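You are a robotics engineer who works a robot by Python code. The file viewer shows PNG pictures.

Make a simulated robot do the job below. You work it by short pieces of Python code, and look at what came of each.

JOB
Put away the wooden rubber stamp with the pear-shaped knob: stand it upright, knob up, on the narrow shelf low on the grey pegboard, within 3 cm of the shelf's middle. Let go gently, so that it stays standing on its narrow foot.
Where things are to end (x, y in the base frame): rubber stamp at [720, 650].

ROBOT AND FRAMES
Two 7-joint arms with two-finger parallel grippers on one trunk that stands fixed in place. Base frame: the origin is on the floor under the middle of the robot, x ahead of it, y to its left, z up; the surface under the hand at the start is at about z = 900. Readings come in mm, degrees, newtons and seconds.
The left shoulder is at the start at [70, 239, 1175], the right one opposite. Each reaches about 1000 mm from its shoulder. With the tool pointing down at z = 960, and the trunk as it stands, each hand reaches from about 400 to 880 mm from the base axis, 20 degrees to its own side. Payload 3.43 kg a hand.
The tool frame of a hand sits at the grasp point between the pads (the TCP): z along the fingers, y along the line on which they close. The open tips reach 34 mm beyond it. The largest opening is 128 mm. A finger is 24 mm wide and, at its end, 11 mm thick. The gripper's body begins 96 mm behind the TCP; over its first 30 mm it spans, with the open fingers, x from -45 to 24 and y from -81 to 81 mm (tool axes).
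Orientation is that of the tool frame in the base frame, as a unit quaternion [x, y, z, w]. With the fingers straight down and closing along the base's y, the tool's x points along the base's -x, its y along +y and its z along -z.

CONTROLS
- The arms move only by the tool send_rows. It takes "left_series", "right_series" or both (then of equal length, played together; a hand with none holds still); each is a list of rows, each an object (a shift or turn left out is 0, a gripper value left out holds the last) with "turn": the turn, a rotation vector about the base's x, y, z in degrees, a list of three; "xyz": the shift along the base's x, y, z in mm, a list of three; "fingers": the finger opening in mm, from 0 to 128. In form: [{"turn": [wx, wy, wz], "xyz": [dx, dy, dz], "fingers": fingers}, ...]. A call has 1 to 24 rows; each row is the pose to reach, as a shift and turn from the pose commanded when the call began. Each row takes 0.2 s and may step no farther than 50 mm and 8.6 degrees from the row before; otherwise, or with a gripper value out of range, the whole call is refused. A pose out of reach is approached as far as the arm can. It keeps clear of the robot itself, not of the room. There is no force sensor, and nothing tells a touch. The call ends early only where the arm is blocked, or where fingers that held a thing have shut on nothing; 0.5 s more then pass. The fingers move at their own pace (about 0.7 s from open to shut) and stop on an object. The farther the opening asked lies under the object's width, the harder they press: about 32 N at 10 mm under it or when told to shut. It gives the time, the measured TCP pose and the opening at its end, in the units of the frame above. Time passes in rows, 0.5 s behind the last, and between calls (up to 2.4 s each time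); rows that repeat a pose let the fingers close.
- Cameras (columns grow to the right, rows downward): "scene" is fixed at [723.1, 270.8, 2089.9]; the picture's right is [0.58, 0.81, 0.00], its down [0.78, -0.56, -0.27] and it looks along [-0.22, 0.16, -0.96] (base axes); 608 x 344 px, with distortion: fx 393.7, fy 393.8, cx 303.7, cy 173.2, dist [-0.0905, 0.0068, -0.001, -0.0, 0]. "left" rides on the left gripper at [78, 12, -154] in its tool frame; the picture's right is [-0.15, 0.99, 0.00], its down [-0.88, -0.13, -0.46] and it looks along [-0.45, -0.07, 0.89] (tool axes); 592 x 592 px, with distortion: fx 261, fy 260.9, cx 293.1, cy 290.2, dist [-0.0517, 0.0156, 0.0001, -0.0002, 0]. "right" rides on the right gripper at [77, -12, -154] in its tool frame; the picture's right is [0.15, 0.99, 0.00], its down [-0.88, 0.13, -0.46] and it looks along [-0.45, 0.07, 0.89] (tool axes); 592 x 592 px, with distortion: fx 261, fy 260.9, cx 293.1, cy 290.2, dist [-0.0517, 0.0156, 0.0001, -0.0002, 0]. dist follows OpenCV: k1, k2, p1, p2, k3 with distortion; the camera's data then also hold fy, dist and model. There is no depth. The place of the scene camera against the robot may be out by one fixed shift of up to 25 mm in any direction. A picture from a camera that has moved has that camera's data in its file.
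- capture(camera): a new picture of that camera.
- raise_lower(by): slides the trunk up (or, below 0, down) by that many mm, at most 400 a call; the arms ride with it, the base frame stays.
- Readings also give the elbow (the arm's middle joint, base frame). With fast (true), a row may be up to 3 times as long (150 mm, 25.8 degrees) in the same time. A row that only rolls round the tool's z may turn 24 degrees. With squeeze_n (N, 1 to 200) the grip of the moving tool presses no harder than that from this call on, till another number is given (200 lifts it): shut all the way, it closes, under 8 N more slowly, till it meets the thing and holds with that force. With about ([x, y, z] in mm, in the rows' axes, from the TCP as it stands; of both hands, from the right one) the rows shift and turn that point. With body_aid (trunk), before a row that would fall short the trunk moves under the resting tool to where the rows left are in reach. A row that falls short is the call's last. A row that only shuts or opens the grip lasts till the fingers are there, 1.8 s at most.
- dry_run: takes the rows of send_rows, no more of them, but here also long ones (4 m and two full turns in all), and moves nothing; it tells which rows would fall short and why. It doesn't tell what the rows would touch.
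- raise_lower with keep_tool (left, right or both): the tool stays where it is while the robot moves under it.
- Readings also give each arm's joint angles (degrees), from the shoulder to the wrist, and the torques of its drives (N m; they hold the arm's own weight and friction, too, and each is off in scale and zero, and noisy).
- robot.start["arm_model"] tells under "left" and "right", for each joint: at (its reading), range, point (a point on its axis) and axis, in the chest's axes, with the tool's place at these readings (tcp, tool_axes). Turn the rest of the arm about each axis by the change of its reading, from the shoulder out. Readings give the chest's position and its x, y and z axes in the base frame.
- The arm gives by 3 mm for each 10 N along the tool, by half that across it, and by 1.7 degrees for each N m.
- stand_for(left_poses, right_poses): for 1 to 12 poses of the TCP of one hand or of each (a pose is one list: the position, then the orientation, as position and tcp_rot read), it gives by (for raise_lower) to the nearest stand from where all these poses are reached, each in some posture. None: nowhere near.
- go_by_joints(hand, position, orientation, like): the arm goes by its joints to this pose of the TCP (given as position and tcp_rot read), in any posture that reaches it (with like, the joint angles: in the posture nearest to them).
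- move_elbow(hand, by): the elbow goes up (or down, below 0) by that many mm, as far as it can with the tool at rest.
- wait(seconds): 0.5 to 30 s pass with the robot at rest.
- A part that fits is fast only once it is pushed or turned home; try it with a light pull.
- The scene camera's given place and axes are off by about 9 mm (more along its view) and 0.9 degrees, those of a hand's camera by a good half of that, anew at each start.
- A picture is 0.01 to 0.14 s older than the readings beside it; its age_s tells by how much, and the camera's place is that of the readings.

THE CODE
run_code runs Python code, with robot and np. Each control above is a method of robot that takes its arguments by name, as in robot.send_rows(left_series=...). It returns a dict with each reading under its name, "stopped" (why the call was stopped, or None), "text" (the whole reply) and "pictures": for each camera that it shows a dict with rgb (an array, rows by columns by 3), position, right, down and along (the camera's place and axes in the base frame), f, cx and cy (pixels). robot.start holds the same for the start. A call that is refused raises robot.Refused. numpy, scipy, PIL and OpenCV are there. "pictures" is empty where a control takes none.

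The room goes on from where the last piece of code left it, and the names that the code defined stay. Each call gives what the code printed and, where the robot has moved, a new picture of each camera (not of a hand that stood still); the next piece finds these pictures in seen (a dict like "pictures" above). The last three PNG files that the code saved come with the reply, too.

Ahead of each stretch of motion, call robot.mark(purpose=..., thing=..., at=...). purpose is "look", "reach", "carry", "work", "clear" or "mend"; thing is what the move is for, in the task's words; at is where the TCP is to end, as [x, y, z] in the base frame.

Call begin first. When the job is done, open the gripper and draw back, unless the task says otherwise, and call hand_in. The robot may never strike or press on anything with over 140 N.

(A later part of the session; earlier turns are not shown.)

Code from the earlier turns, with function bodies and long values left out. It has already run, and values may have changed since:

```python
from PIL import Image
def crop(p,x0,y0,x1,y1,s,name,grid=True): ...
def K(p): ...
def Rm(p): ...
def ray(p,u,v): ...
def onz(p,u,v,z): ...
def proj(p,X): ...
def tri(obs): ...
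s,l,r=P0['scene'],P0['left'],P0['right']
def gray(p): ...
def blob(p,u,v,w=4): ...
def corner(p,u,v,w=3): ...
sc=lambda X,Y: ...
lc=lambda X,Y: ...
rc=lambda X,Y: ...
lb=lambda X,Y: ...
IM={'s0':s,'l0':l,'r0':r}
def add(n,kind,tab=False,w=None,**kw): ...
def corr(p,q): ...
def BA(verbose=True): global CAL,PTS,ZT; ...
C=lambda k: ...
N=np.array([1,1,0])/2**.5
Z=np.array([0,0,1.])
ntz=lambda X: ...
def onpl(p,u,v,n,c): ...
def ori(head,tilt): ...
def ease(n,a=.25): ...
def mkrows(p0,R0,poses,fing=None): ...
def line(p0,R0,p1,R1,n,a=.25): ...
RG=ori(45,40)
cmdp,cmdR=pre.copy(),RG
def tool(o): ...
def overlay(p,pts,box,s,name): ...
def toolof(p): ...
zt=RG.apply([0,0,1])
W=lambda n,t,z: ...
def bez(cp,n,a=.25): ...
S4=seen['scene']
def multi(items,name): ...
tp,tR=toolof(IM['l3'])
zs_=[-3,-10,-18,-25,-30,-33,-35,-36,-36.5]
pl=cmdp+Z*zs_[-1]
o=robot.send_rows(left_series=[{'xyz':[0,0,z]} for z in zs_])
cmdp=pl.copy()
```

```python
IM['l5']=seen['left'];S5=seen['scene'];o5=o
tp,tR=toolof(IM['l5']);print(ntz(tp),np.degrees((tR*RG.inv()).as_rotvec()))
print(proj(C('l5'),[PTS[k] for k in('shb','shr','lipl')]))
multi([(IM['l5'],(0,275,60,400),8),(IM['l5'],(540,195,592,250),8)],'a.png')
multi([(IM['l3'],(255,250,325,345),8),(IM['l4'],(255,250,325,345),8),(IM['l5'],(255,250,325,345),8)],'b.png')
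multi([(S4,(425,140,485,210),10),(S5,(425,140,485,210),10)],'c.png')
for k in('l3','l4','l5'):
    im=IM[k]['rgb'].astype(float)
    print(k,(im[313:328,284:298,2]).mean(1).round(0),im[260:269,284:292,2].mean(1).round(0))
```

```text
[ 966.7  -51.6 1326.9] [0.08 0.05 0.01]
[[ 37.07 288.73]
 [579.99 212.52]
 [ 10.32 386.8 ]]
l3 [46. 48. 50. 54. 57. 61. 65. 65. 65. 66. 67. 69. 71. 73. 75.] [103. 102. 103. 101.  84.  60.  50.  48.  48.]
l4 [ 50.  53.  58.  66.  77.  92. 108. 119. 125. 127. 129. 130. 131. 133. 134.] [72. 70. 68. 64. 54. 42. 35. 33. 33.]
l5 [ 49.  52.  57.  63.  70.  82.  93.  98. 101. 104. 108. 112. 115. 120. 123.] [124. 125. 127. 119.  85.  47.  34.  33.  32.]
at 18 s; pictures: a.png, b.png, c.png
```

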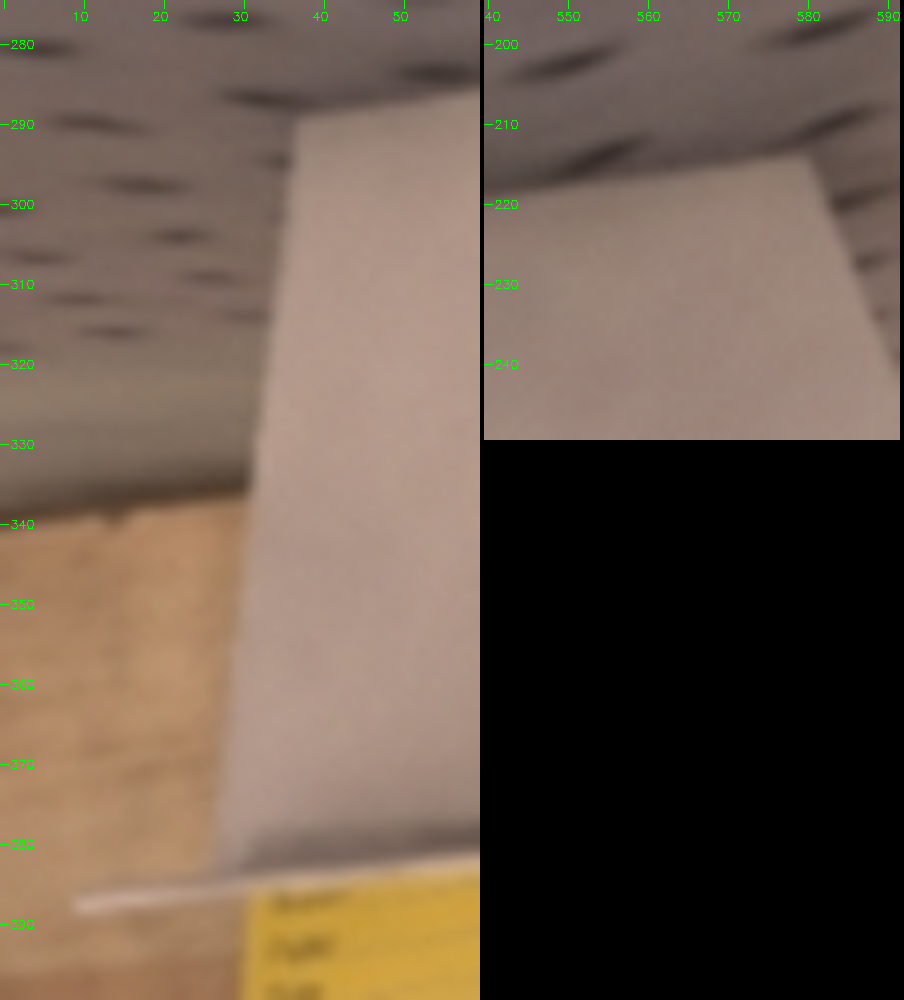

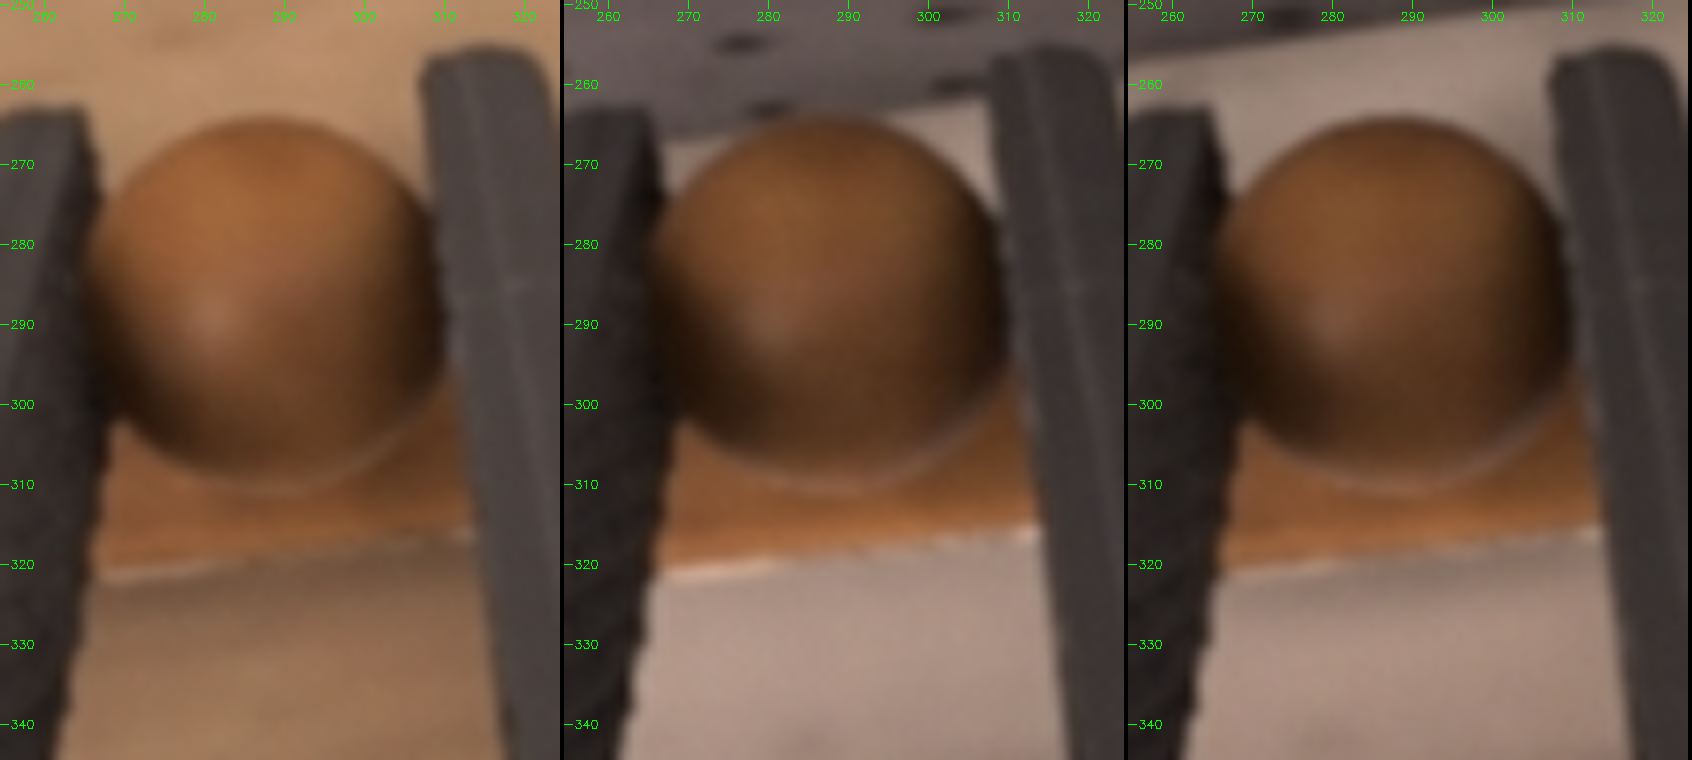

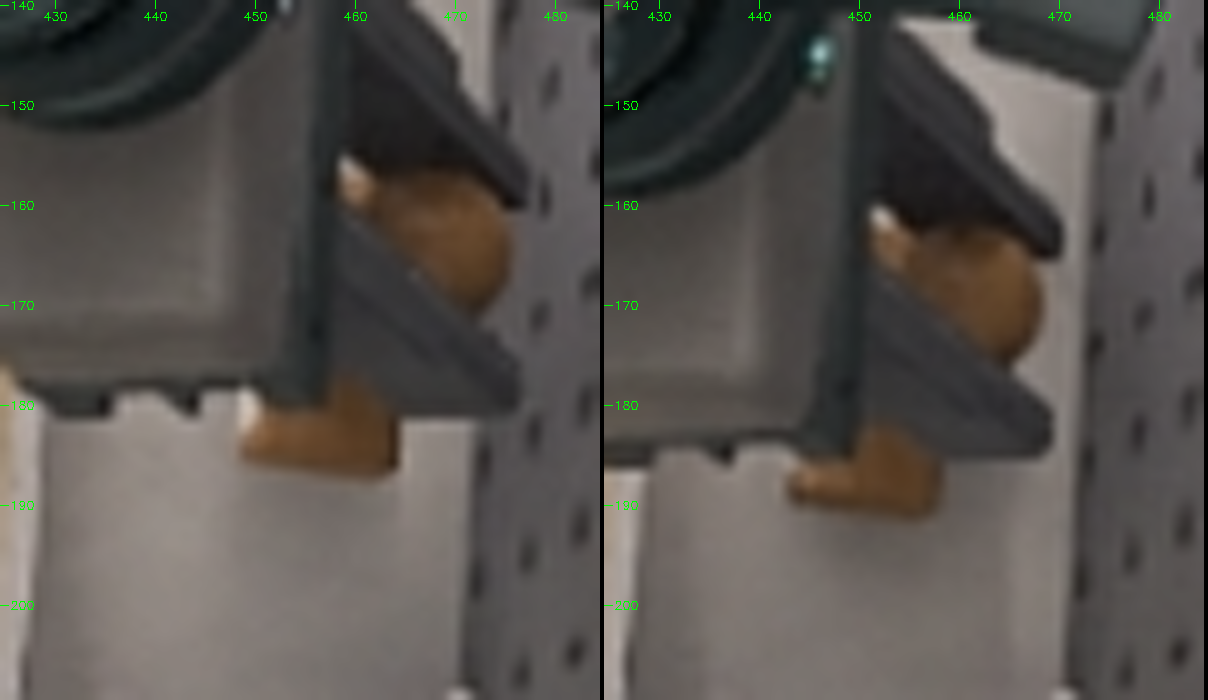

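```python
o=robot.send_rows(left_series=[{'xyz':[0,0,-1]},{'xyz':[0,0,-2]}]);print(o['text']);cmdp=cmdp-2*Z;print(cmdp)
```

```text
time_s: 18.7
left_position: [718.5, 648.0, 1327.2]
left_tcp_rot: [0.868, 0.36, 0.315, -0.132]
left_grip_width: 29.7
left_joint angles: [126.4, -0.1, 99.1, 58.8, 64.6, 62.6, -15.9]
left_joint torques: [21.63, -4.29, -5.56, -3.47, 0.0, 0.08, 0.0]
left_elbow: [415.6, 271.2, 1426.9]
right_position: [437.5, 62.1, 1481.8]
right_tcp_rot: [0.0, 1.0, 0.0, -0.001]
right_grip_width: 128.1
right_joint angles: [153.2, -3.4, -106.4, 50.9, -27.6, 115.0, -120.6]
right_joint torques: [14.58, 7.53, 3.31, -6.4, -0.02, -0.05, -0.08]
right_elbow: [269.1, -185.3, 1551.0]
left joints allow a turn about the tool's z of: [180.0, -190.0]
trunk travel left (down, up): [-655.0, 285.0]
chest position: [3.9, 2.0, 1174.1]
chest axes: [[1.0, -0.0001, -0.0035], [0.0001, 1.0, -0.001], [0.0035, 0.001, 1.0]]
[ 721.6   649.48 1323.5 ]
at 19 s; pictures: scene
```

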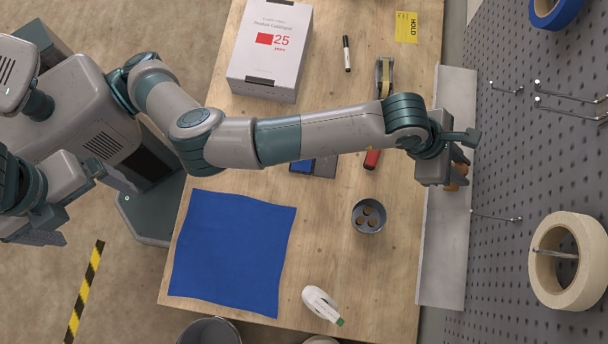

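```python
end=cmdp-N*150+Z*95
path=bez([cmdp,cmdp-zt*70,end],9,.4)
rows=mkrows(cmdp,cmdR,[(p,RG) for p in path])
print(robot.dry_run(left_series=rows)['text'])
robot.mark(purpose='clear',thing='wooden rubber stamp',at=[float(v) for v in end])
o=robot.send_rows(left_series=[{'fingers':f} for f in(35,45,64)]);print(o['left_grip_width'],o['left_position'],o['stopped'])
assert o['left_grip_width']>55
o=robot.send_rows(left_series=rows);print(o['text']);cmdp=end.copy()
```

```text
every row is in reach
63.8 [720.5, 646.4, 1325.0] None
time_s: 22.4
left_position: [613.5, 542.8, 1420.1]
left_tcp_rot: [0.868, 0.36, 0.315, -0.131]
left_grip_width: 63.8
left_joint angles: [142.0, -15.5, 102.4, 78.2, 54.2, 65.1, -19.3]
left_joint torques: [19.71, -1.46, -7.36, -6.8, 0.16, -0.67, 0.01]
left_elbow: [334.2, 155.6, 1502.1]
right_position: [437.5, 62.3, 1481.7]
right_tcp_rot: [0.0, 1.0, -0.001, -0.001]
right_grip_width: 128.1
right_joint angles: [153.1, -3.5, -106.4, 50.8, -27.6, 115.0, -120.6]
right_joint torques: [14.78, 8.58, 3.37, -5.63, -0.03, -0.14, -0.04]
right_elbow: [270.0, -182.2, 1549.8]
left joints allow a turn about the tool's z of: [180.0, -20.0]
trunk travel left (down, up): [-655.0, 285.0]
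chest position: [3.5, 0.2, 1175.2]
chest axes: [[1.0, 0.0, -0.0033], [0.0, 1.0, -0.0008], [0.0033, 0.0008, 1.0]]
at 22 s; pictures: scene, left
```

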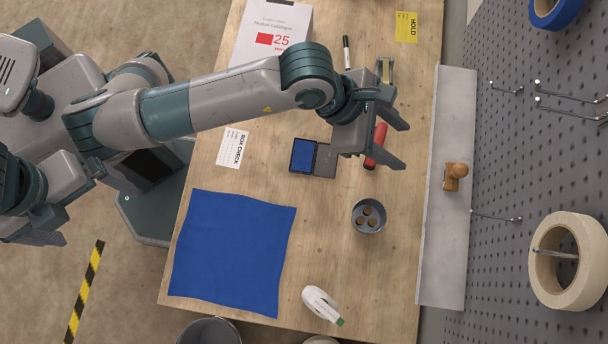

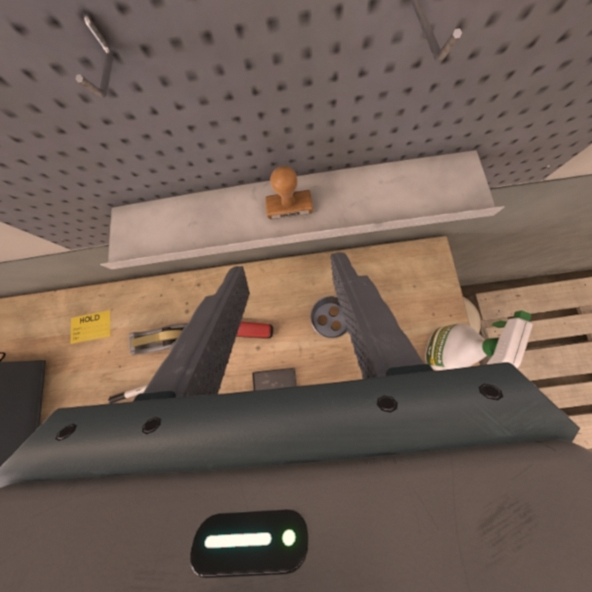

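```python
IM['l6']=robot.capture(camera='left')['pictures']['left'];S6=robot.capture(camera='scene')['pictures']['scene']
X,e=tri([(C('l6'),284,180.5),(corr(S6,CAL['s']),460.5,170)]);print(X,e,ntz(X))
multi([(IM['l6'],(250,155,330,235),8),(S6,(425,145,485,205),10)],'a.png')
Image.fromarray(np.vstack([s['rgb'],S6['rgb']])).resize((1064,1204)).save('b.png')
```

```text
[ 724.2  652.1 1320.9] [0.4, 0.4] [ 973.2  -51.  1320.9]
at 22 s; pictures: a.png, b.png
```

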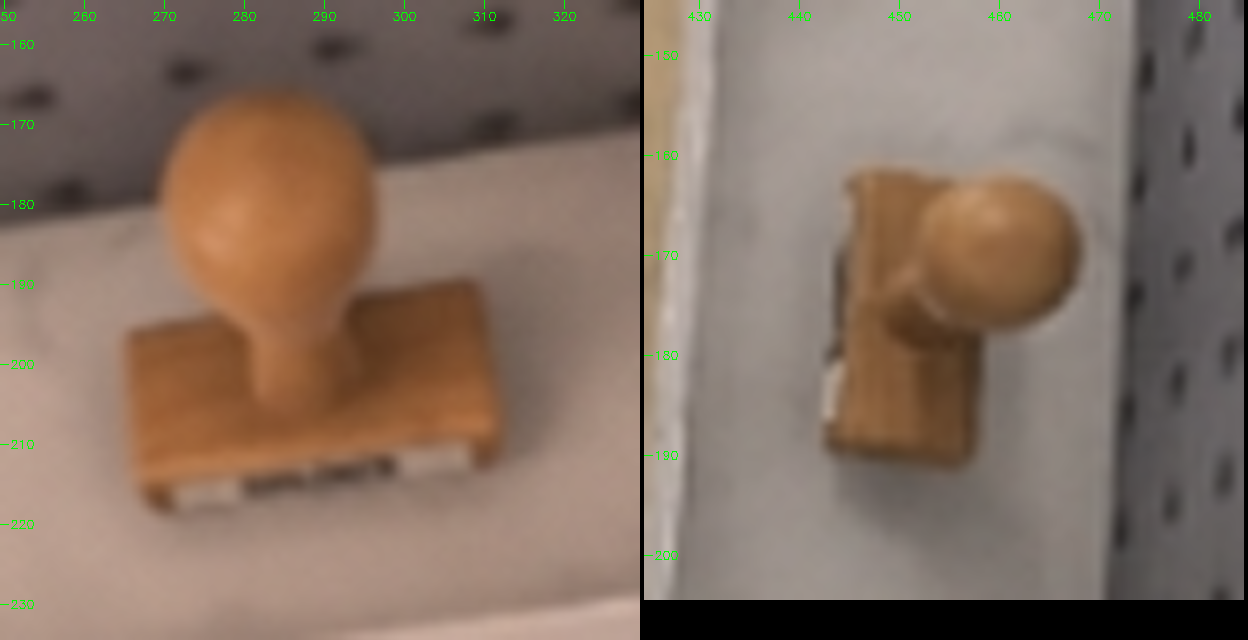

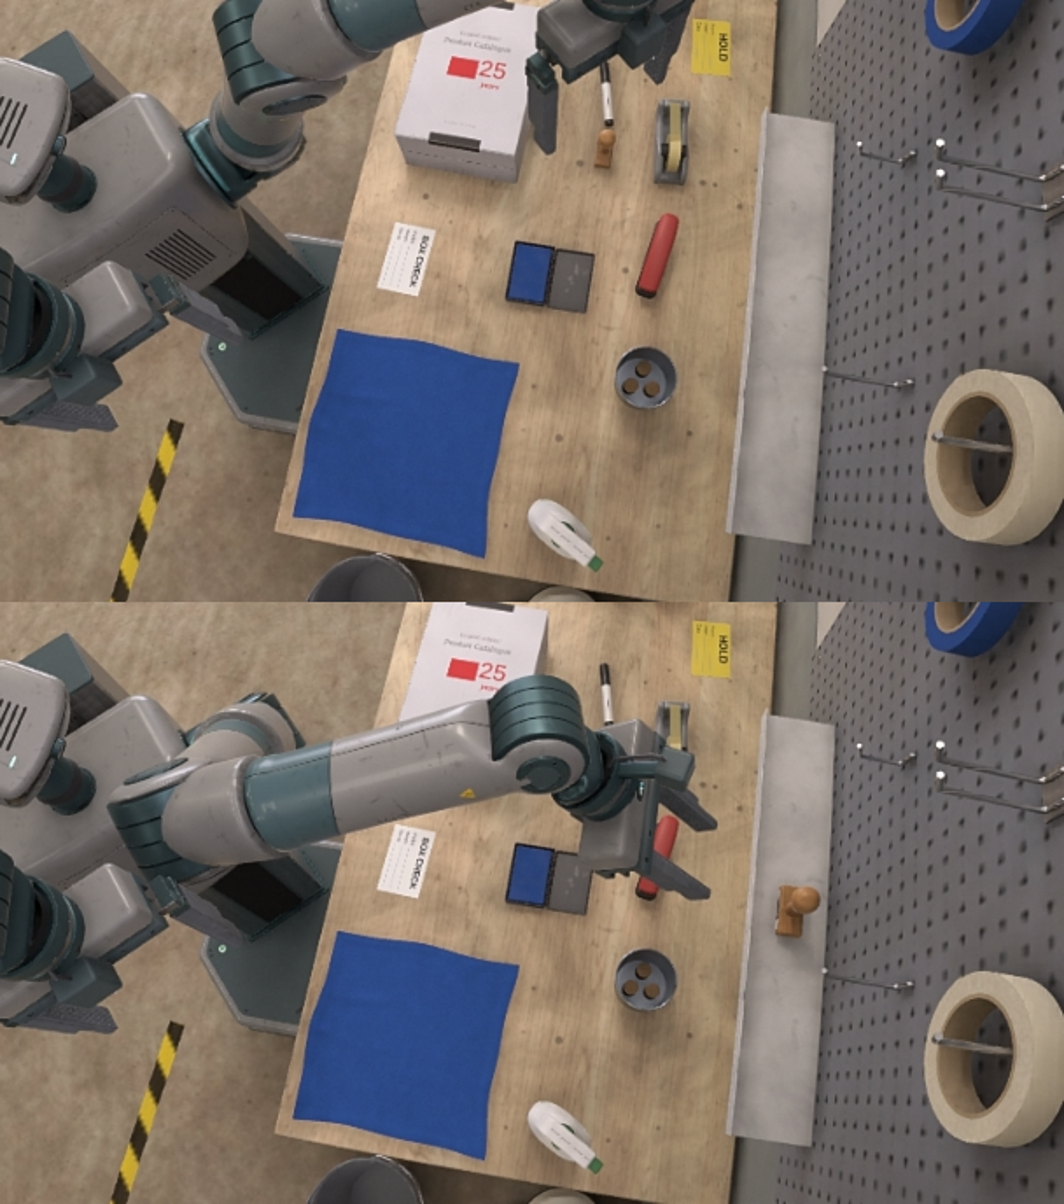

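Request:
hand_in()

```text
Handed in.
```

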